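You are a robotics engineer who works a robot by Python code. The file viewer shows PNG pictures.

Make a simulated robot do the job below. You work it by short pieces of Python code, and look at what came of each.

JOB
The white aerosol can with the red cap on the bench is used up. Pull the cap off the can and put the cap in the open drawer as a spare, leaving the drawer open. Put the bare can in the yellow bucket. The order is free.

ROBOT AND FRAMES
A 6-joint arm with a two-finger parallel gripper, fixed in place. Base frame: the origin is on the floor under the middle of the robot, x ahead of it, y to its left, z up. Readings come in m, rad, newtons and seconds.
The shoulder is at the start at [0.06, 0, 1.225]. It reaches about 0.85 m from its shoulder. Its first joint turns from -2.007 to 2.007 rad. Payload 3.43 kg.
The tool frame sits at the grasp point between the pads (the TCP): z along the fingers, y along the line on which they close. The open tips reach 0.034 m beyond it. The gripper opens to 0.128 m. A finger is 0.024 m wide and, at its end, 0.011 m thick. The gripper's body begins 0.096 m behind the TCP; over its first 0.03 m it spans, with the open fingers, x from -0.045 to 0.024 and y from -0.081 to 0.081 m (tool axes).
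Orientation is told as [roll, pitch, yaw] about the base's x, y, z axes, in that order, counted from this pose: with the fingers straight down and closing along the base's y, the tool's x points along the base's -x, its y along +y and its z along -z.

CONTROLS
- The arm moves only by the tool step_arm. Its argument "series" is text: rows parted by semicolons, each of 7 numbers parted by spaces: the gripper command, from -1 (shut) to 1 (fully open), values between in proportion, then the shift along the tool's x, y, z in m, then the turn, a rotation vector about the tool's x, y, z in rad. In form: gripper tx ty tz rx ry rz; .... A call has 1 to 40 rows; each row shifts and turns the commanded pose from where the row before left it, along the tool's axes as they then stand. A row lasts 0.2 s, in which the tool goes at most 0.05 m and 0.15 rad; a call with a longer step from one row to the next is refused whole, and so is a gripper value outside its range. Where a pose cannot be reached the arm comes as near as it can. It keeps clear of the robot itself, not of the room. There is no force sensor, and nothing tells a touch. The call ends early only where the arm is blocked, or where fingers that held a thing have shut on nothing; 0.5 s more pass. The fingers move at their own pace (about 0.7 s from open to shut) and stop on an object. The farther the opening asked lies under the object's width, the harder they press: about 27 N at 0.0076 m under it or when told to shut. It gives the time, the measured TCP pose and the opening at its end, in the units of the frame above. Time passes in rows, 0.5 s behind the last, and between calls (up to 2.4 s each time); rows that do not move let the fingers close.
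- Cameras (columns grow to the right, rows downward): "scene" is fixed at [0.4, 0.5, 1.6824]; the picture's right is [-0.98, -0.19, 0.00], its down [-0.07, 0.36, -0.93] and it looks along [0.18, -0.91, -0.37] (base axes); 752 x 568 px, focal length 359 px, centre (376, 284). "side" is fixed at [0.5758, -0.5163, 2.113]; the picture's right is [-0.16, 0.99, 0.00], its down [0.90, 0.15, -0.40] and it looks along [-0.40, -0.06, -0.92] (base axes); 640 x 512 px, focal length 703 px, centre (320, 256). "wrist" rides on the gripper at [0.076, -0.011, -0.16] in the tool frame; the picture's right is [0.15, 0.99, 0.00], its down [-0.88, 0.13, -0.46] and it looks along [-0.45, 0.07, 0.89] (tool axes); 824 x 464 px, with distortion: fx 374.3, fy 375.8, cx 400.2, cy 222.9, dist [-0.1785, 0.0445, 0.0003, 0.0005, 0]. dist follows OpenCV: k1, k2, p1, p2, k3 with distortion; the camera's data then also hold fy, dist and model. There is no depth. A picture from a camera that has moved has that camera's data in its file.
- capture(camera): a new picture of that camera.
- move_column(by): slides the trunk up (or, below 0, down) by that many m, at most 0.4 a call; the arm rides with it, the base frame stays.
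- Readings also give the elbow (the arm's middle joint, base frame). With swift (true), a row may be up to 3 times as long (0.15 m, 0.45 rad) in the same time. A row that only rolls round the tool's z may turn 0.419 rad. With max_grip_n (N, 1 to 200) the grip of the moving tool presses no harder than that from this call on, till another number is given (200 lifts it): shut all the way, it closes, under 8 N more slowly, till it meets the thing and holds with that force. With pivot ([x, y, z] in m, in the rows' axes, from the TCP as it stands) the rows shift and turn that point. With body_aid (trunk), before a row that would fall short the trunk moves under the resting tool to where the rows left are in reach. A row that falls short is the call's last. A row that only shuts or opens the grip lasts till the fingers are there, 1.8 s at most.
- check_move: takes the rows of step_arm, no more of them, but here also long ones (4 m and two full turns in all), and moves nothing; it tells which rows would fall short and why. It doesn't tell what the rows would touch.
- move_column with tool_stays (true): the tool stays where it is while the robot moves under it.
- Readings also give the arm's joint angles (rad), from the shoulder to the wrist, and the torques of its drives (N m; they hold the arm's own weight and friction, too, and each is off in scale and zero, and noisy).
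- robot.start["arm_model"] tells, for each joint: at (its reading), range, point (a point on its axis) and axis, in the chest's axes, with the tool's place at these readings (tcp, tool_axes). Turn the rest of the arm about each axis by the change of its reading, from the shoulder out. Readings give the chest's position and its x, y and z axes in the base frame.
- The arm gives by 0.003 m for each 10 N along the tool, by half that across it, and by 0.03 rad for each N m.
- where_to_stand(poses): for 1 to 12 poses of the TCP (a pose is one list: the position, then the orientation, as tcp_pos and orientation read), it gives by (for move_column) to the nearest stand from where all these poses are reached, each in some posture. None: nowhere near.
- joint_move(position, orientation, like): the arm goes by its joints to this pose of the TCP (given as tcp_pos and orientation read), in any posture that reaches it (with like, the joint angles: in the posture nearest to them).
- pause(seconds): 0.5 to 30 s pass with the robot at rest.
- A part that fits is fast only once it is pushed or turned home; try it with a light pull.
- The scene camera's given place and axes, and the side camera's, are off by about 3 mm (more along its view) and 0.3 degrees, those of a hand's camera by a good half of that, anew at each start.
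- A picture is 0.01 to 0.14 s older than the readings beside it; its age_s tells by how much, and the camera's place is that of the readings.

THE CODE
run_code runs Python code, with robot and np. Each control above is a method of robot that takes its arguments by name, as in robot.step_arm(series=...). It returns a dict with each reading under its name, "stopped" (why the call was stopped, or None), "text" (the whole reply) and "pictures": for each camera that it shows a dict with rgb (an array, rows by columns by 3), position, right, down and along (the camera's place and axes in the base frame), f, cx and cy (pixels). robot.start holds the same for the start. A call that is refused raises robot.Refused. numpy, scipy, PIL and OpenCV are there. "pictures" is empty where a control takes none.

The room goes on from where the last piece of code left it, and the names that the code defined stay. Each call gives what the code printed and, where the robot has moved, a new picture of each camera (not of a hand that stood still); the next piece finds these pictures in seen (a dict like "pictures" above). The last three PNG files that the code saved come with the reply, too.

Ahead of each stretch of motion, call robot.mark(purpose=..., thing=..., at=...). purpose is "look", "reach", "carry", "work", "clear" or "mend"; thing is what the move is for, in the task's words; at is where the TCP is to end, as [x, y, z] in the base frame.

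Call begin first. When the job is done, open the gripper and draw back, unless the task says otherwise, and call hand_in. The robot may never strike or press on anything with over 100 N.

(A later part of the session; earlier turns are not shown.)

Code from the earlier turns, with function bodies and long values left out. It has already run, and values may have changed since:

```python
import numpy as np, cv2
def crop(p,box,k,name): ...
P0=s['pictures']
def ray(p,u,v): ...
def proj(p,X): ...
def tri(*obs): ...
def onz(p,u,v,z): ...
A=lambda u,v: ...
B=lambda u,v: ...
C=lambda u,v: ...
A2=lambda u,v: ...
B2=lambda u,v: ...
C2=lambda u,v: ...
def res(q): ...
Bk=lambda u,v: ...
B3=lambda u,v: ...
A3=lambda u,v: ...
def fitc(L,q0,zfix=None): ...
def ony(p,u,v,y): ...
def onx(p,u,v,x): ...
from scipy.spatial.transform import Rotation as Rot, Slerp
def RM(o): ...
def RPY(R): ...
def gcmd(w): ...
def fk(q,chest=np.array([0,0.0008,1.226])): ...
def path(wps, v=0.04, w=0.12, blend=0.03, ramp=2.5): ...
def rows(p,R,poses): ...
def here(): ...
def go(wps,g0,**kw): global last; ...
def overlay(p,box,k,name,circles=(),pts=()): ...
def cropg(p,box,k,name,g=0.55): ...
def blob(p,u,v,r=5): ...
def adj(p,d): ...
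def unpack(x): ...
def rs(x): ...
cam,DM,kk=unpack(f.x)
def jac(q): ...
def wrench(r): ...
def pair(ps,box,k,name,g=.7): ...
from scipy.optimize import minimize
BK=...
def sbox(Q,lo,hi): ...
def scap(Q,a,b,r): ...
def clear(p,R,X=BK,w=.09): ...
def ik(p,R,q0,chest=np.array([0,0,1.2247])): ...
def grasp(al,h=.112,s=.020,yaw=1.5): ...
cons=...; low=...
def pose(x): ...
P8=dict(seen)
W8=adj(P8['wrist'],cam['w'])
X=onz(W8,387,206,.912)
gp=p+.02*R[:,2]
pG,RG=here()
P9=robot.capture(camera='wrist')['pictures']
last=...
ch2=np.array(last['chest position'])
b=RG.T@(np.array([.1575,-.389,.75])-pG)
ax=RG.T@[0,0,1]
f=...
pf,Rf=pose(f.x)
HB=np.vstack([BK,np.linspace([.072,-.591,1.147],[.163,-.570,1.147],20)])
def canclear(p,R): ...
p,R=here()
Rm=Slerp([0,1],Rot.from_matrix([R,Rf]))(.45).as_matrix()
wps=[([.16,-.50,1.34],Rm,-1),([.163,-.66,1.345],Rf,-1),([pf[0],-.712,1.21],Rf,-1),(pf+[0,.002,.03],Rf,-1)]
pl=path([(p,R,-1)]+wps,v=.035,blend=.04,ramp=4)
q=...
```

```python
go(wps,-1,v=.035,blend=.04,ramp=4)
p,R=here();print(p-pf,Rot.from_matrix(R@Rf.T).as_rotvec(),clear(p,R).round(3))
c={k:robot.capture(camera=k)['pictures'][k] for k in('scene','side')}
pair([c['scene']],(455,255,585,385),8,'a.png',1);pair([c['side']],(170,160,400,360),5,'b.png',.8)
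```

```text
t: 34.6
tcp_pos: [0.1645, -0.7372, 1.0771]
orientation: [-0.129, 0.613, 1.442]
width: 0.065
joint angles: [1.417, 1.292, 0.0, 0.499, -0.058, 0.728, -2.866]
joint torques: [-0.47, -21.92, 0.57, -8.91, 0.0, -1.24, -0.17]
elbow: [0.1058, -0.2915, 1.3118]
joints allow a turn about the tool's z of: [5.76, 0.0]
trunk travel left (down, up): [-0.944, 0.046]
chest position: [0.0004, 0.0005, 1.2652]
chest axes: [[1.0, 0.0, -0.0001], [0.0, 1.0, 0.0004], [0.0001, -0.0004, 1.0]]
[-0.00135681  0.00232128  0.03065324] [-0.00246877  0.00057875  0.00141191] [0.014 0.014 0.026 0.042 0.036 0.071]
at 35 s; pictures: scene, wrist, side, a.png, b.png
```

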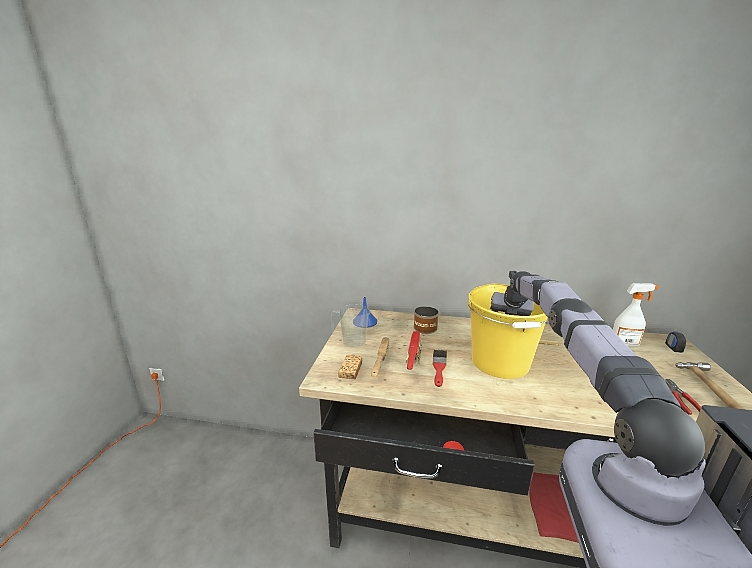

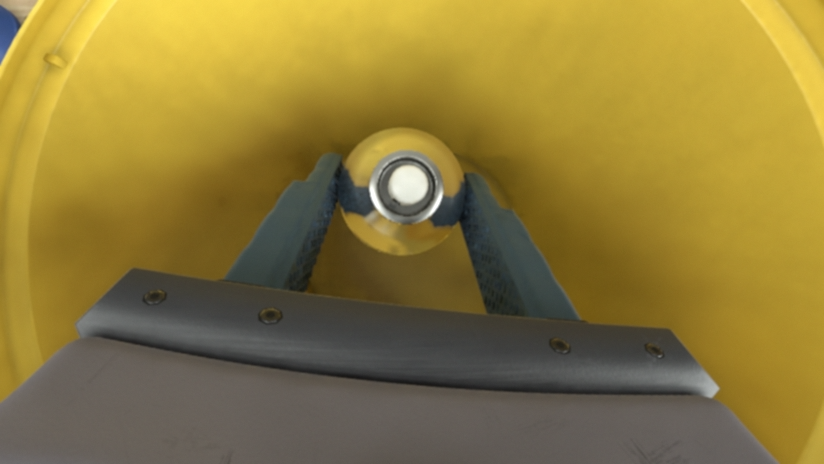

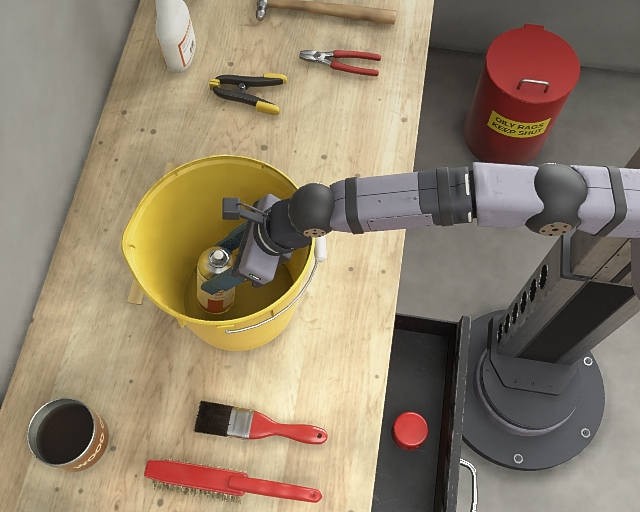

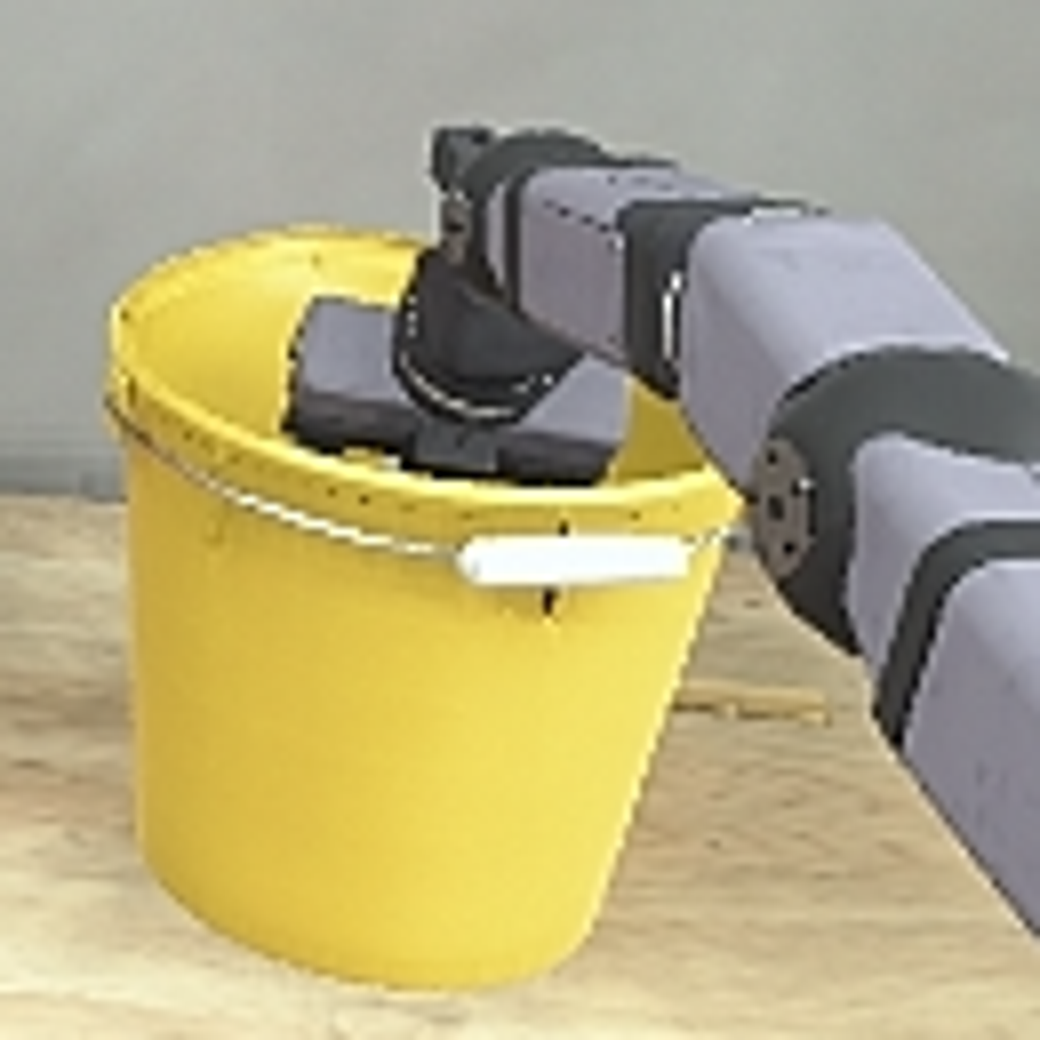

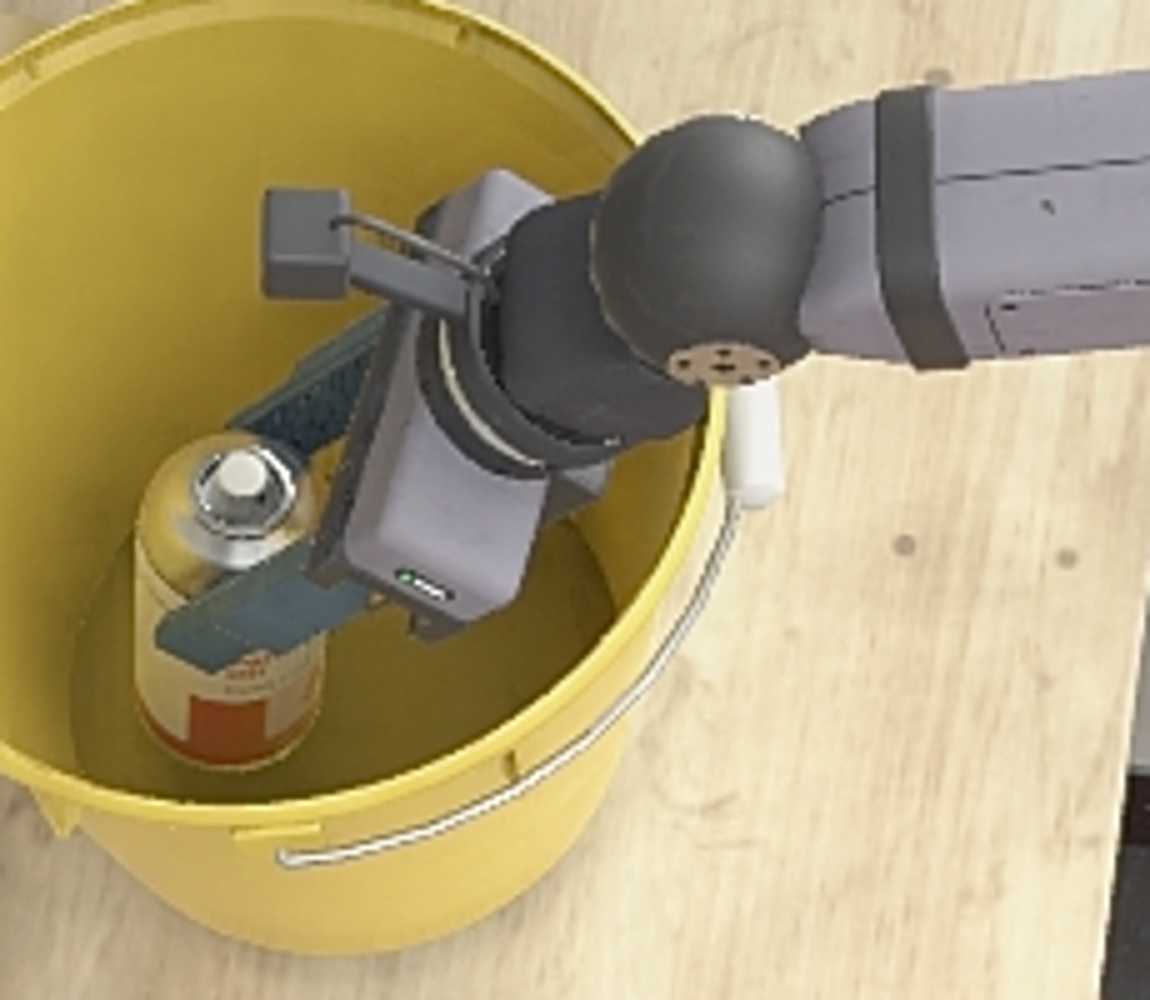

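```python
pe=pf+[0,0,-.003];print(clear(pe,Rf).round(3))
go([(pe,Rf,-1)],-1,v=.011,ramp=2)
p,R=here();a=R@ax;print((p+R@b)[2]-.033*np.hypot(a[0],a[1]),clear(p,R).round(3))
c={k:robot.capture(camera=k)['pictures'][k] for k in('scene','side')}
pair([P0['scene'],c['scene']],(455,265,565,385),7,'a.png',1);pair([c['side']],(170,160,400,360),5,'b.png',.8)
```

```text
[0.008 0.01  0.008 0.04  0.03  0.053]
t: 36.1
tcp_pos: [0.1671, -0.7392, 1.0437]
orientation: [-0.129, 0.613, 1.442]
width: 0.065
joint angles: [1.414, 1.389, 0.0, 0.415, -0.061, 0.714, -2.861]
joint torques: [-0.57, -21.25, 0.52, -9.19, -0.06, -1.27, -0.09]
elbow: [0.106, -0.2953, 1.2835]
joints allow a turn about the tool's z of: [5.76, 0.0]
trunk travel left (down, up): [-0.944, 0.046]
chest position: [0.0003, 0.0008, 1.2652]
chest axes: [[1.0, 0.0, 0.0], [0.0, 1.0, 0.0002], [0.0, -0.0002, 1.0]]
0.9071139582166052 [0.009 0.009 0.008 0.041 0.029 0.052]
at 36 s; pictures: scene, wrist, side, a.png, b.png
```

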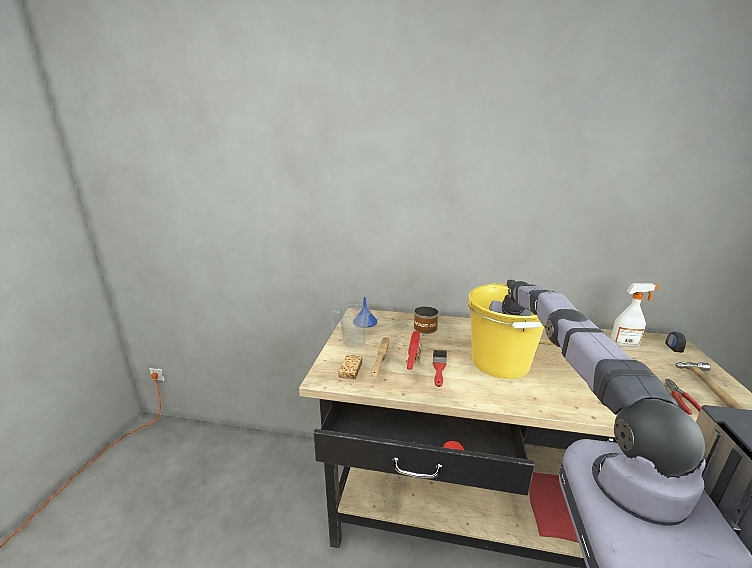

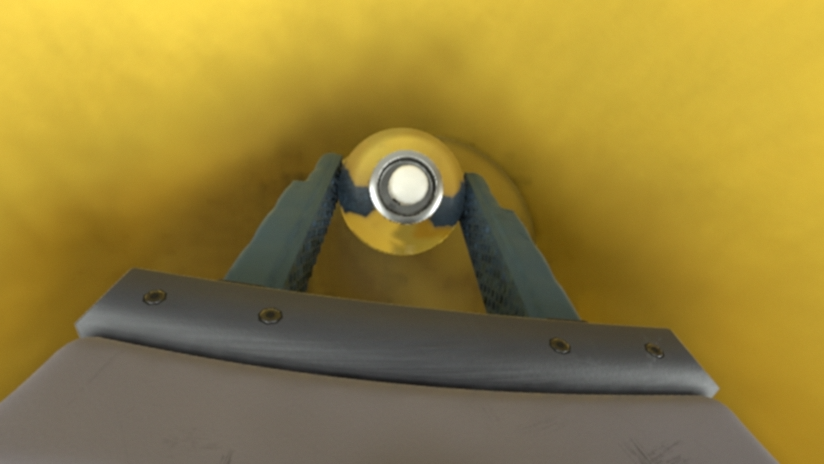

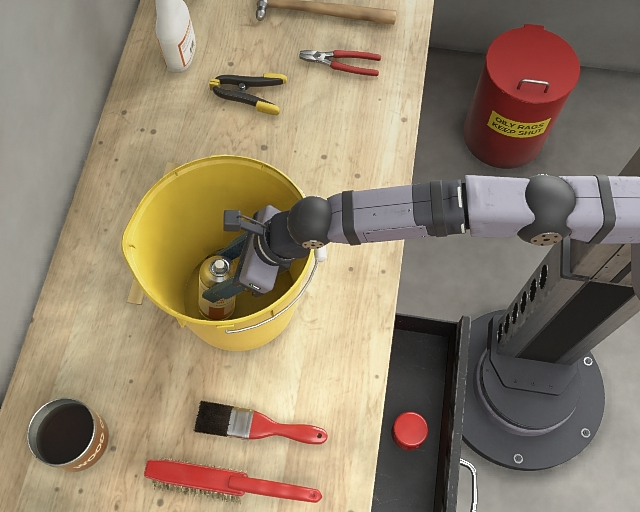

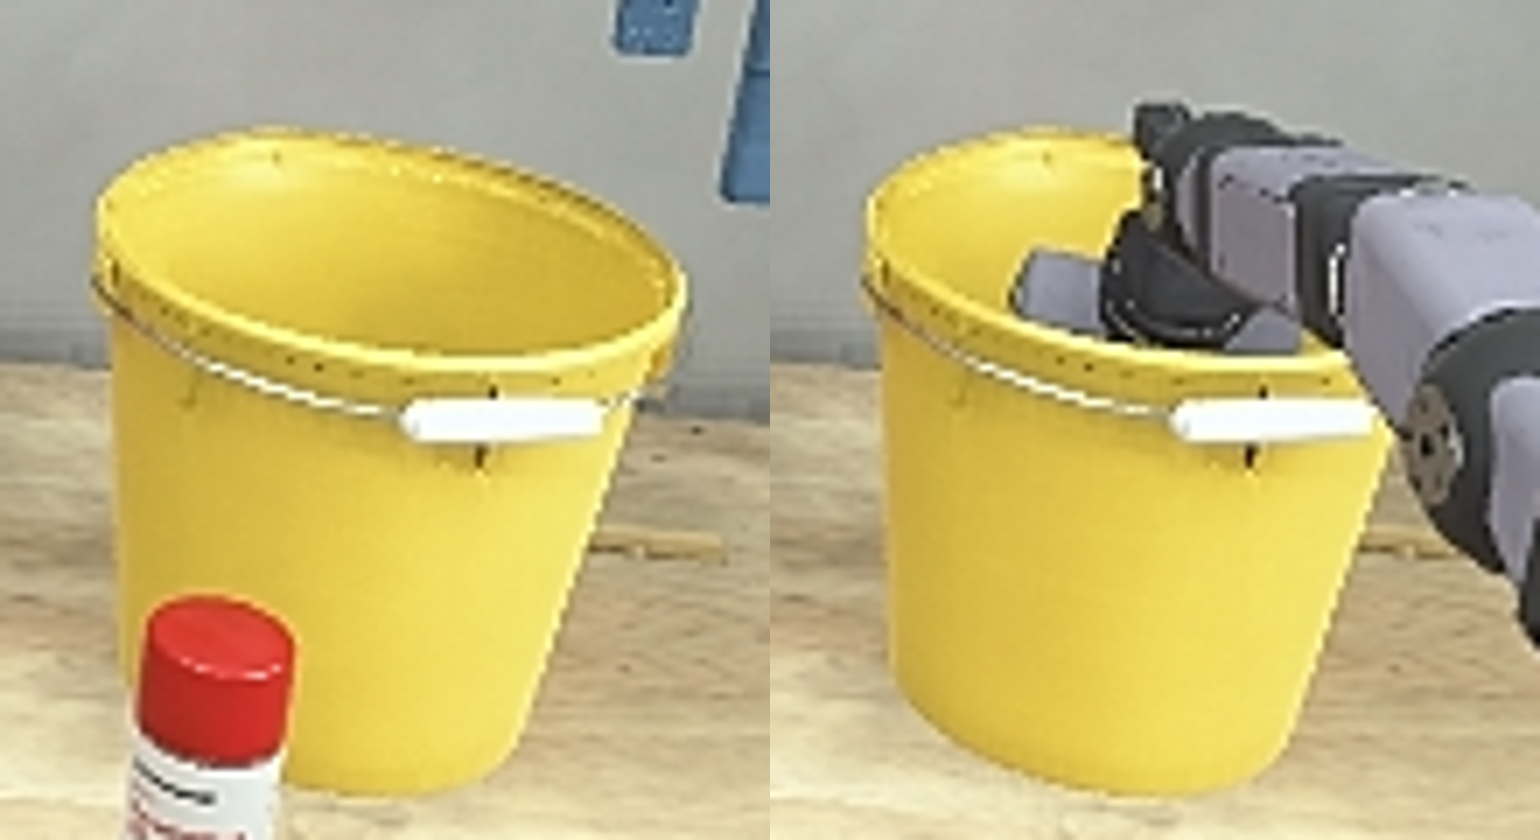

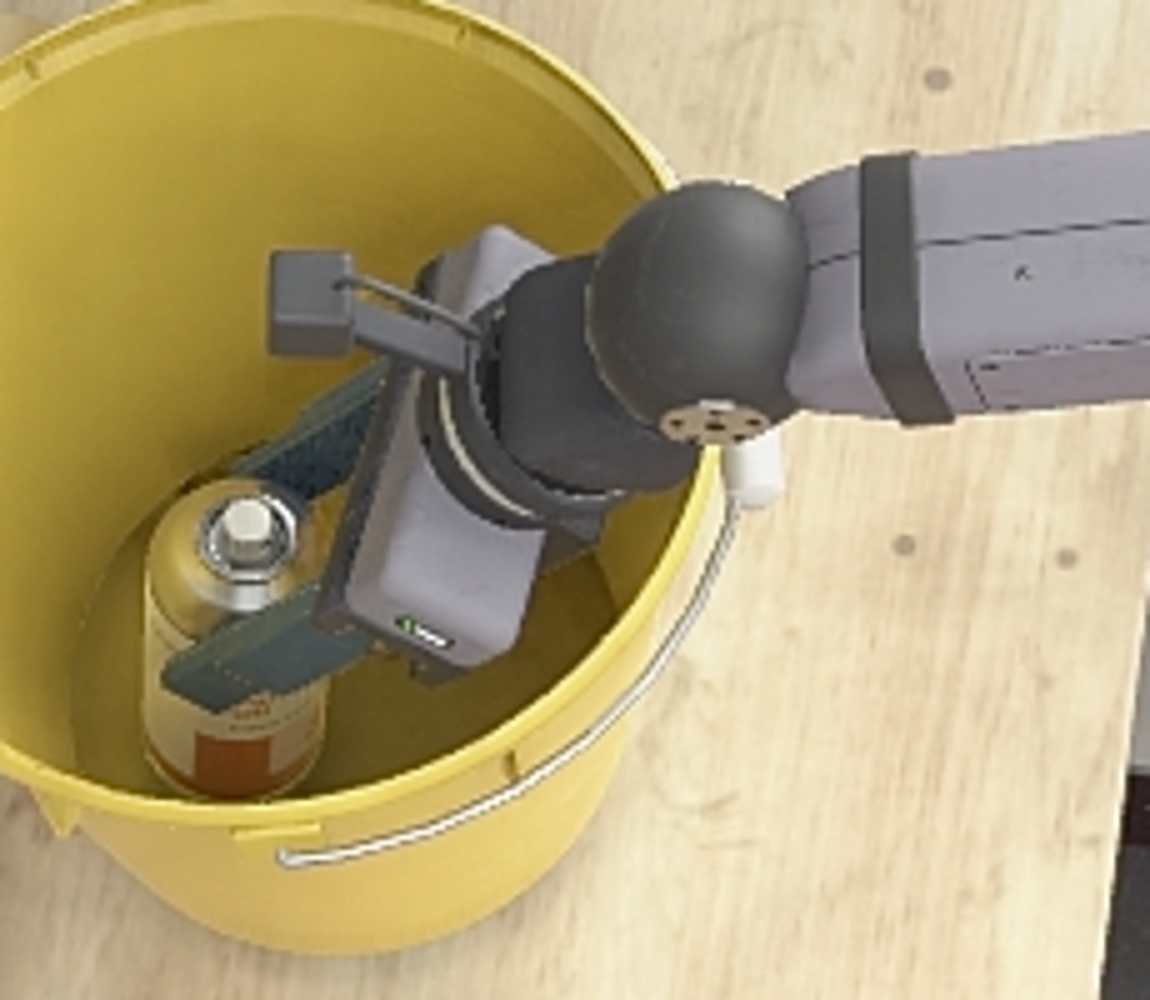

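```python
g=gcmd(.094);p,R=here()
out=[(pf+[0,.002,.03],Rf,g),([pf[0],-.712,1.21],Rf,g),([.163,-.66,1.30],Rf,g),([.16,-.54,1.35],Rm,1)]
pl=path([(p,R,g)]+out,v=.035,blend=.03,ramp=4)
mc=min(clear(a,b_,w=(gg+1)*.064).min() for a,b_,gg in pl);ck=robot.check_move(series=rows(p,R,pl))['text'];print(mc,ck)
if mc>.007 and ck.startswith('every'):
    robot.mark(purpose='clear',thing='bare can in the yellow bucket',at=[.16,-.54,1.35])
    last=robot.step_arm(series='; '.join('%f 0 0 0 0 0 0'%gcmd(w) for w in(.072,.094)));print(last['tcp_pos'],last['width'])
    c=robot.capture(camera='wrist')['pictures'];pair([c['wrist']],(250,50,560,300),3,'a.png',1)
    go(out,g,v=.035,blend=.03,ramp=4)
```

```text
0.009406296446508125 every row is in reach
[0.1666, -0.7396, 1.0441] 0.0939
t: 40.7
tcp_pos: [0.1582, -0.5425, 1.3509]
orientation: [-0.055, 0.533, 1.561]
width: 0.1268
joint angles: [1.367, 0.295, 0.0, 1.3, -0.065, 1.012, -2.922]
joint torques: [0.05, -11.49, 0.6, -7.88, 0.05, -0.61, -0.18]
elbow: [0.0838, -0.1166, 1.5381]
joints allow a turn about the tool's z of: [5.934, 0.0]
trunk travel left (down, up): [-0.944, 0.046]
chest position: [0.0003, 0.0008, 1.2652]
chest axes: [[1.0, 0.0, 0.0], [0.0, 1.0, 0.0002], [0.0, -0.0002, 1.0]]
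at 41 s; pictures: scene, wrist, side, a.png
```

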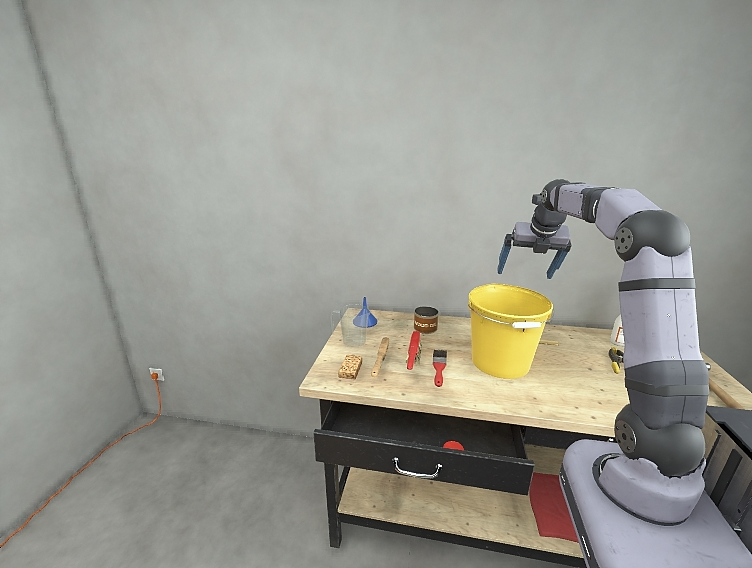

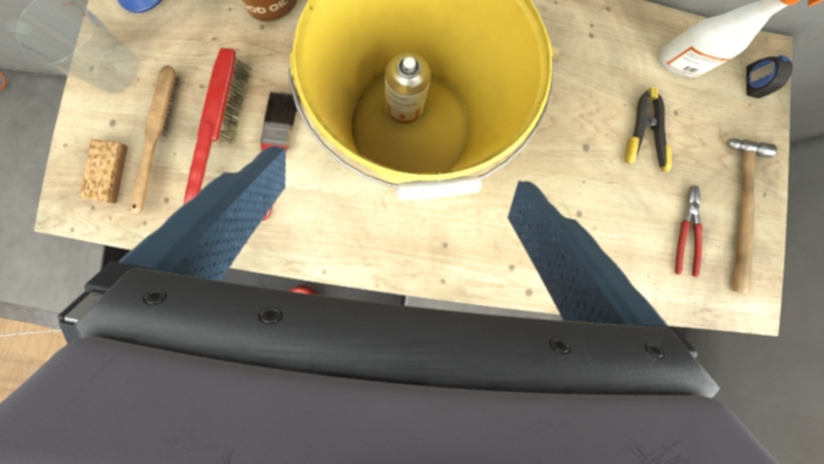

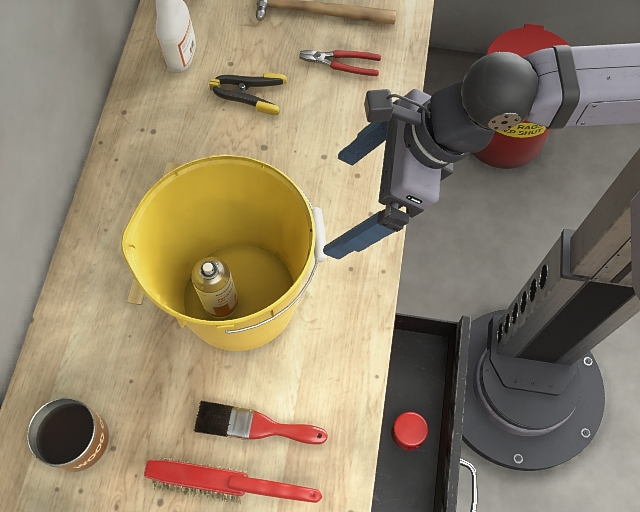

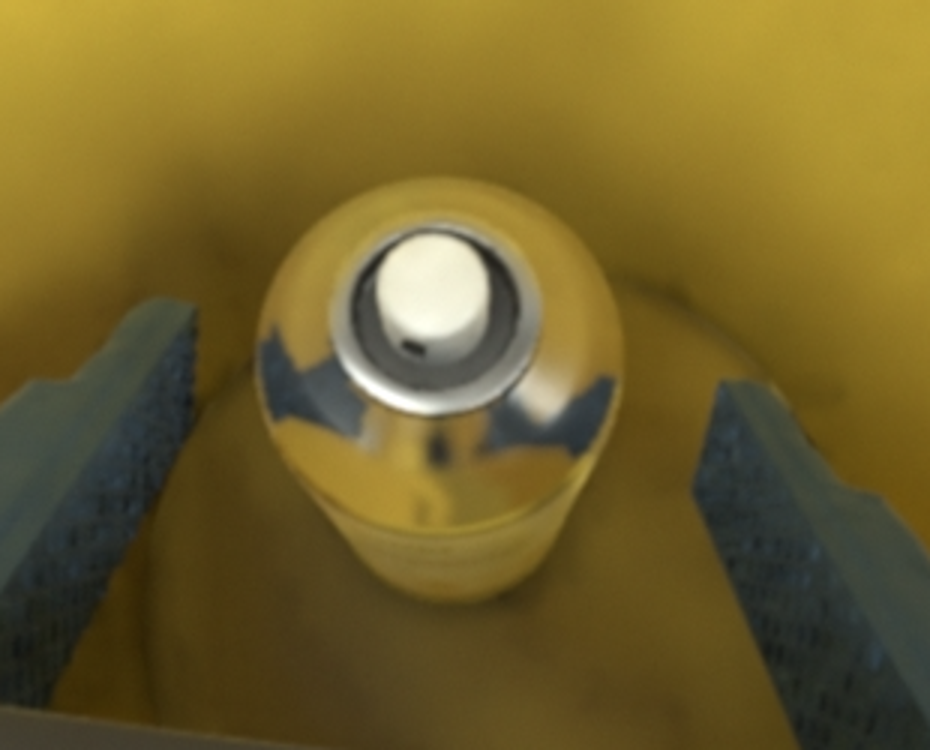

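Request:
hand_in()

```text
Handed in.
```

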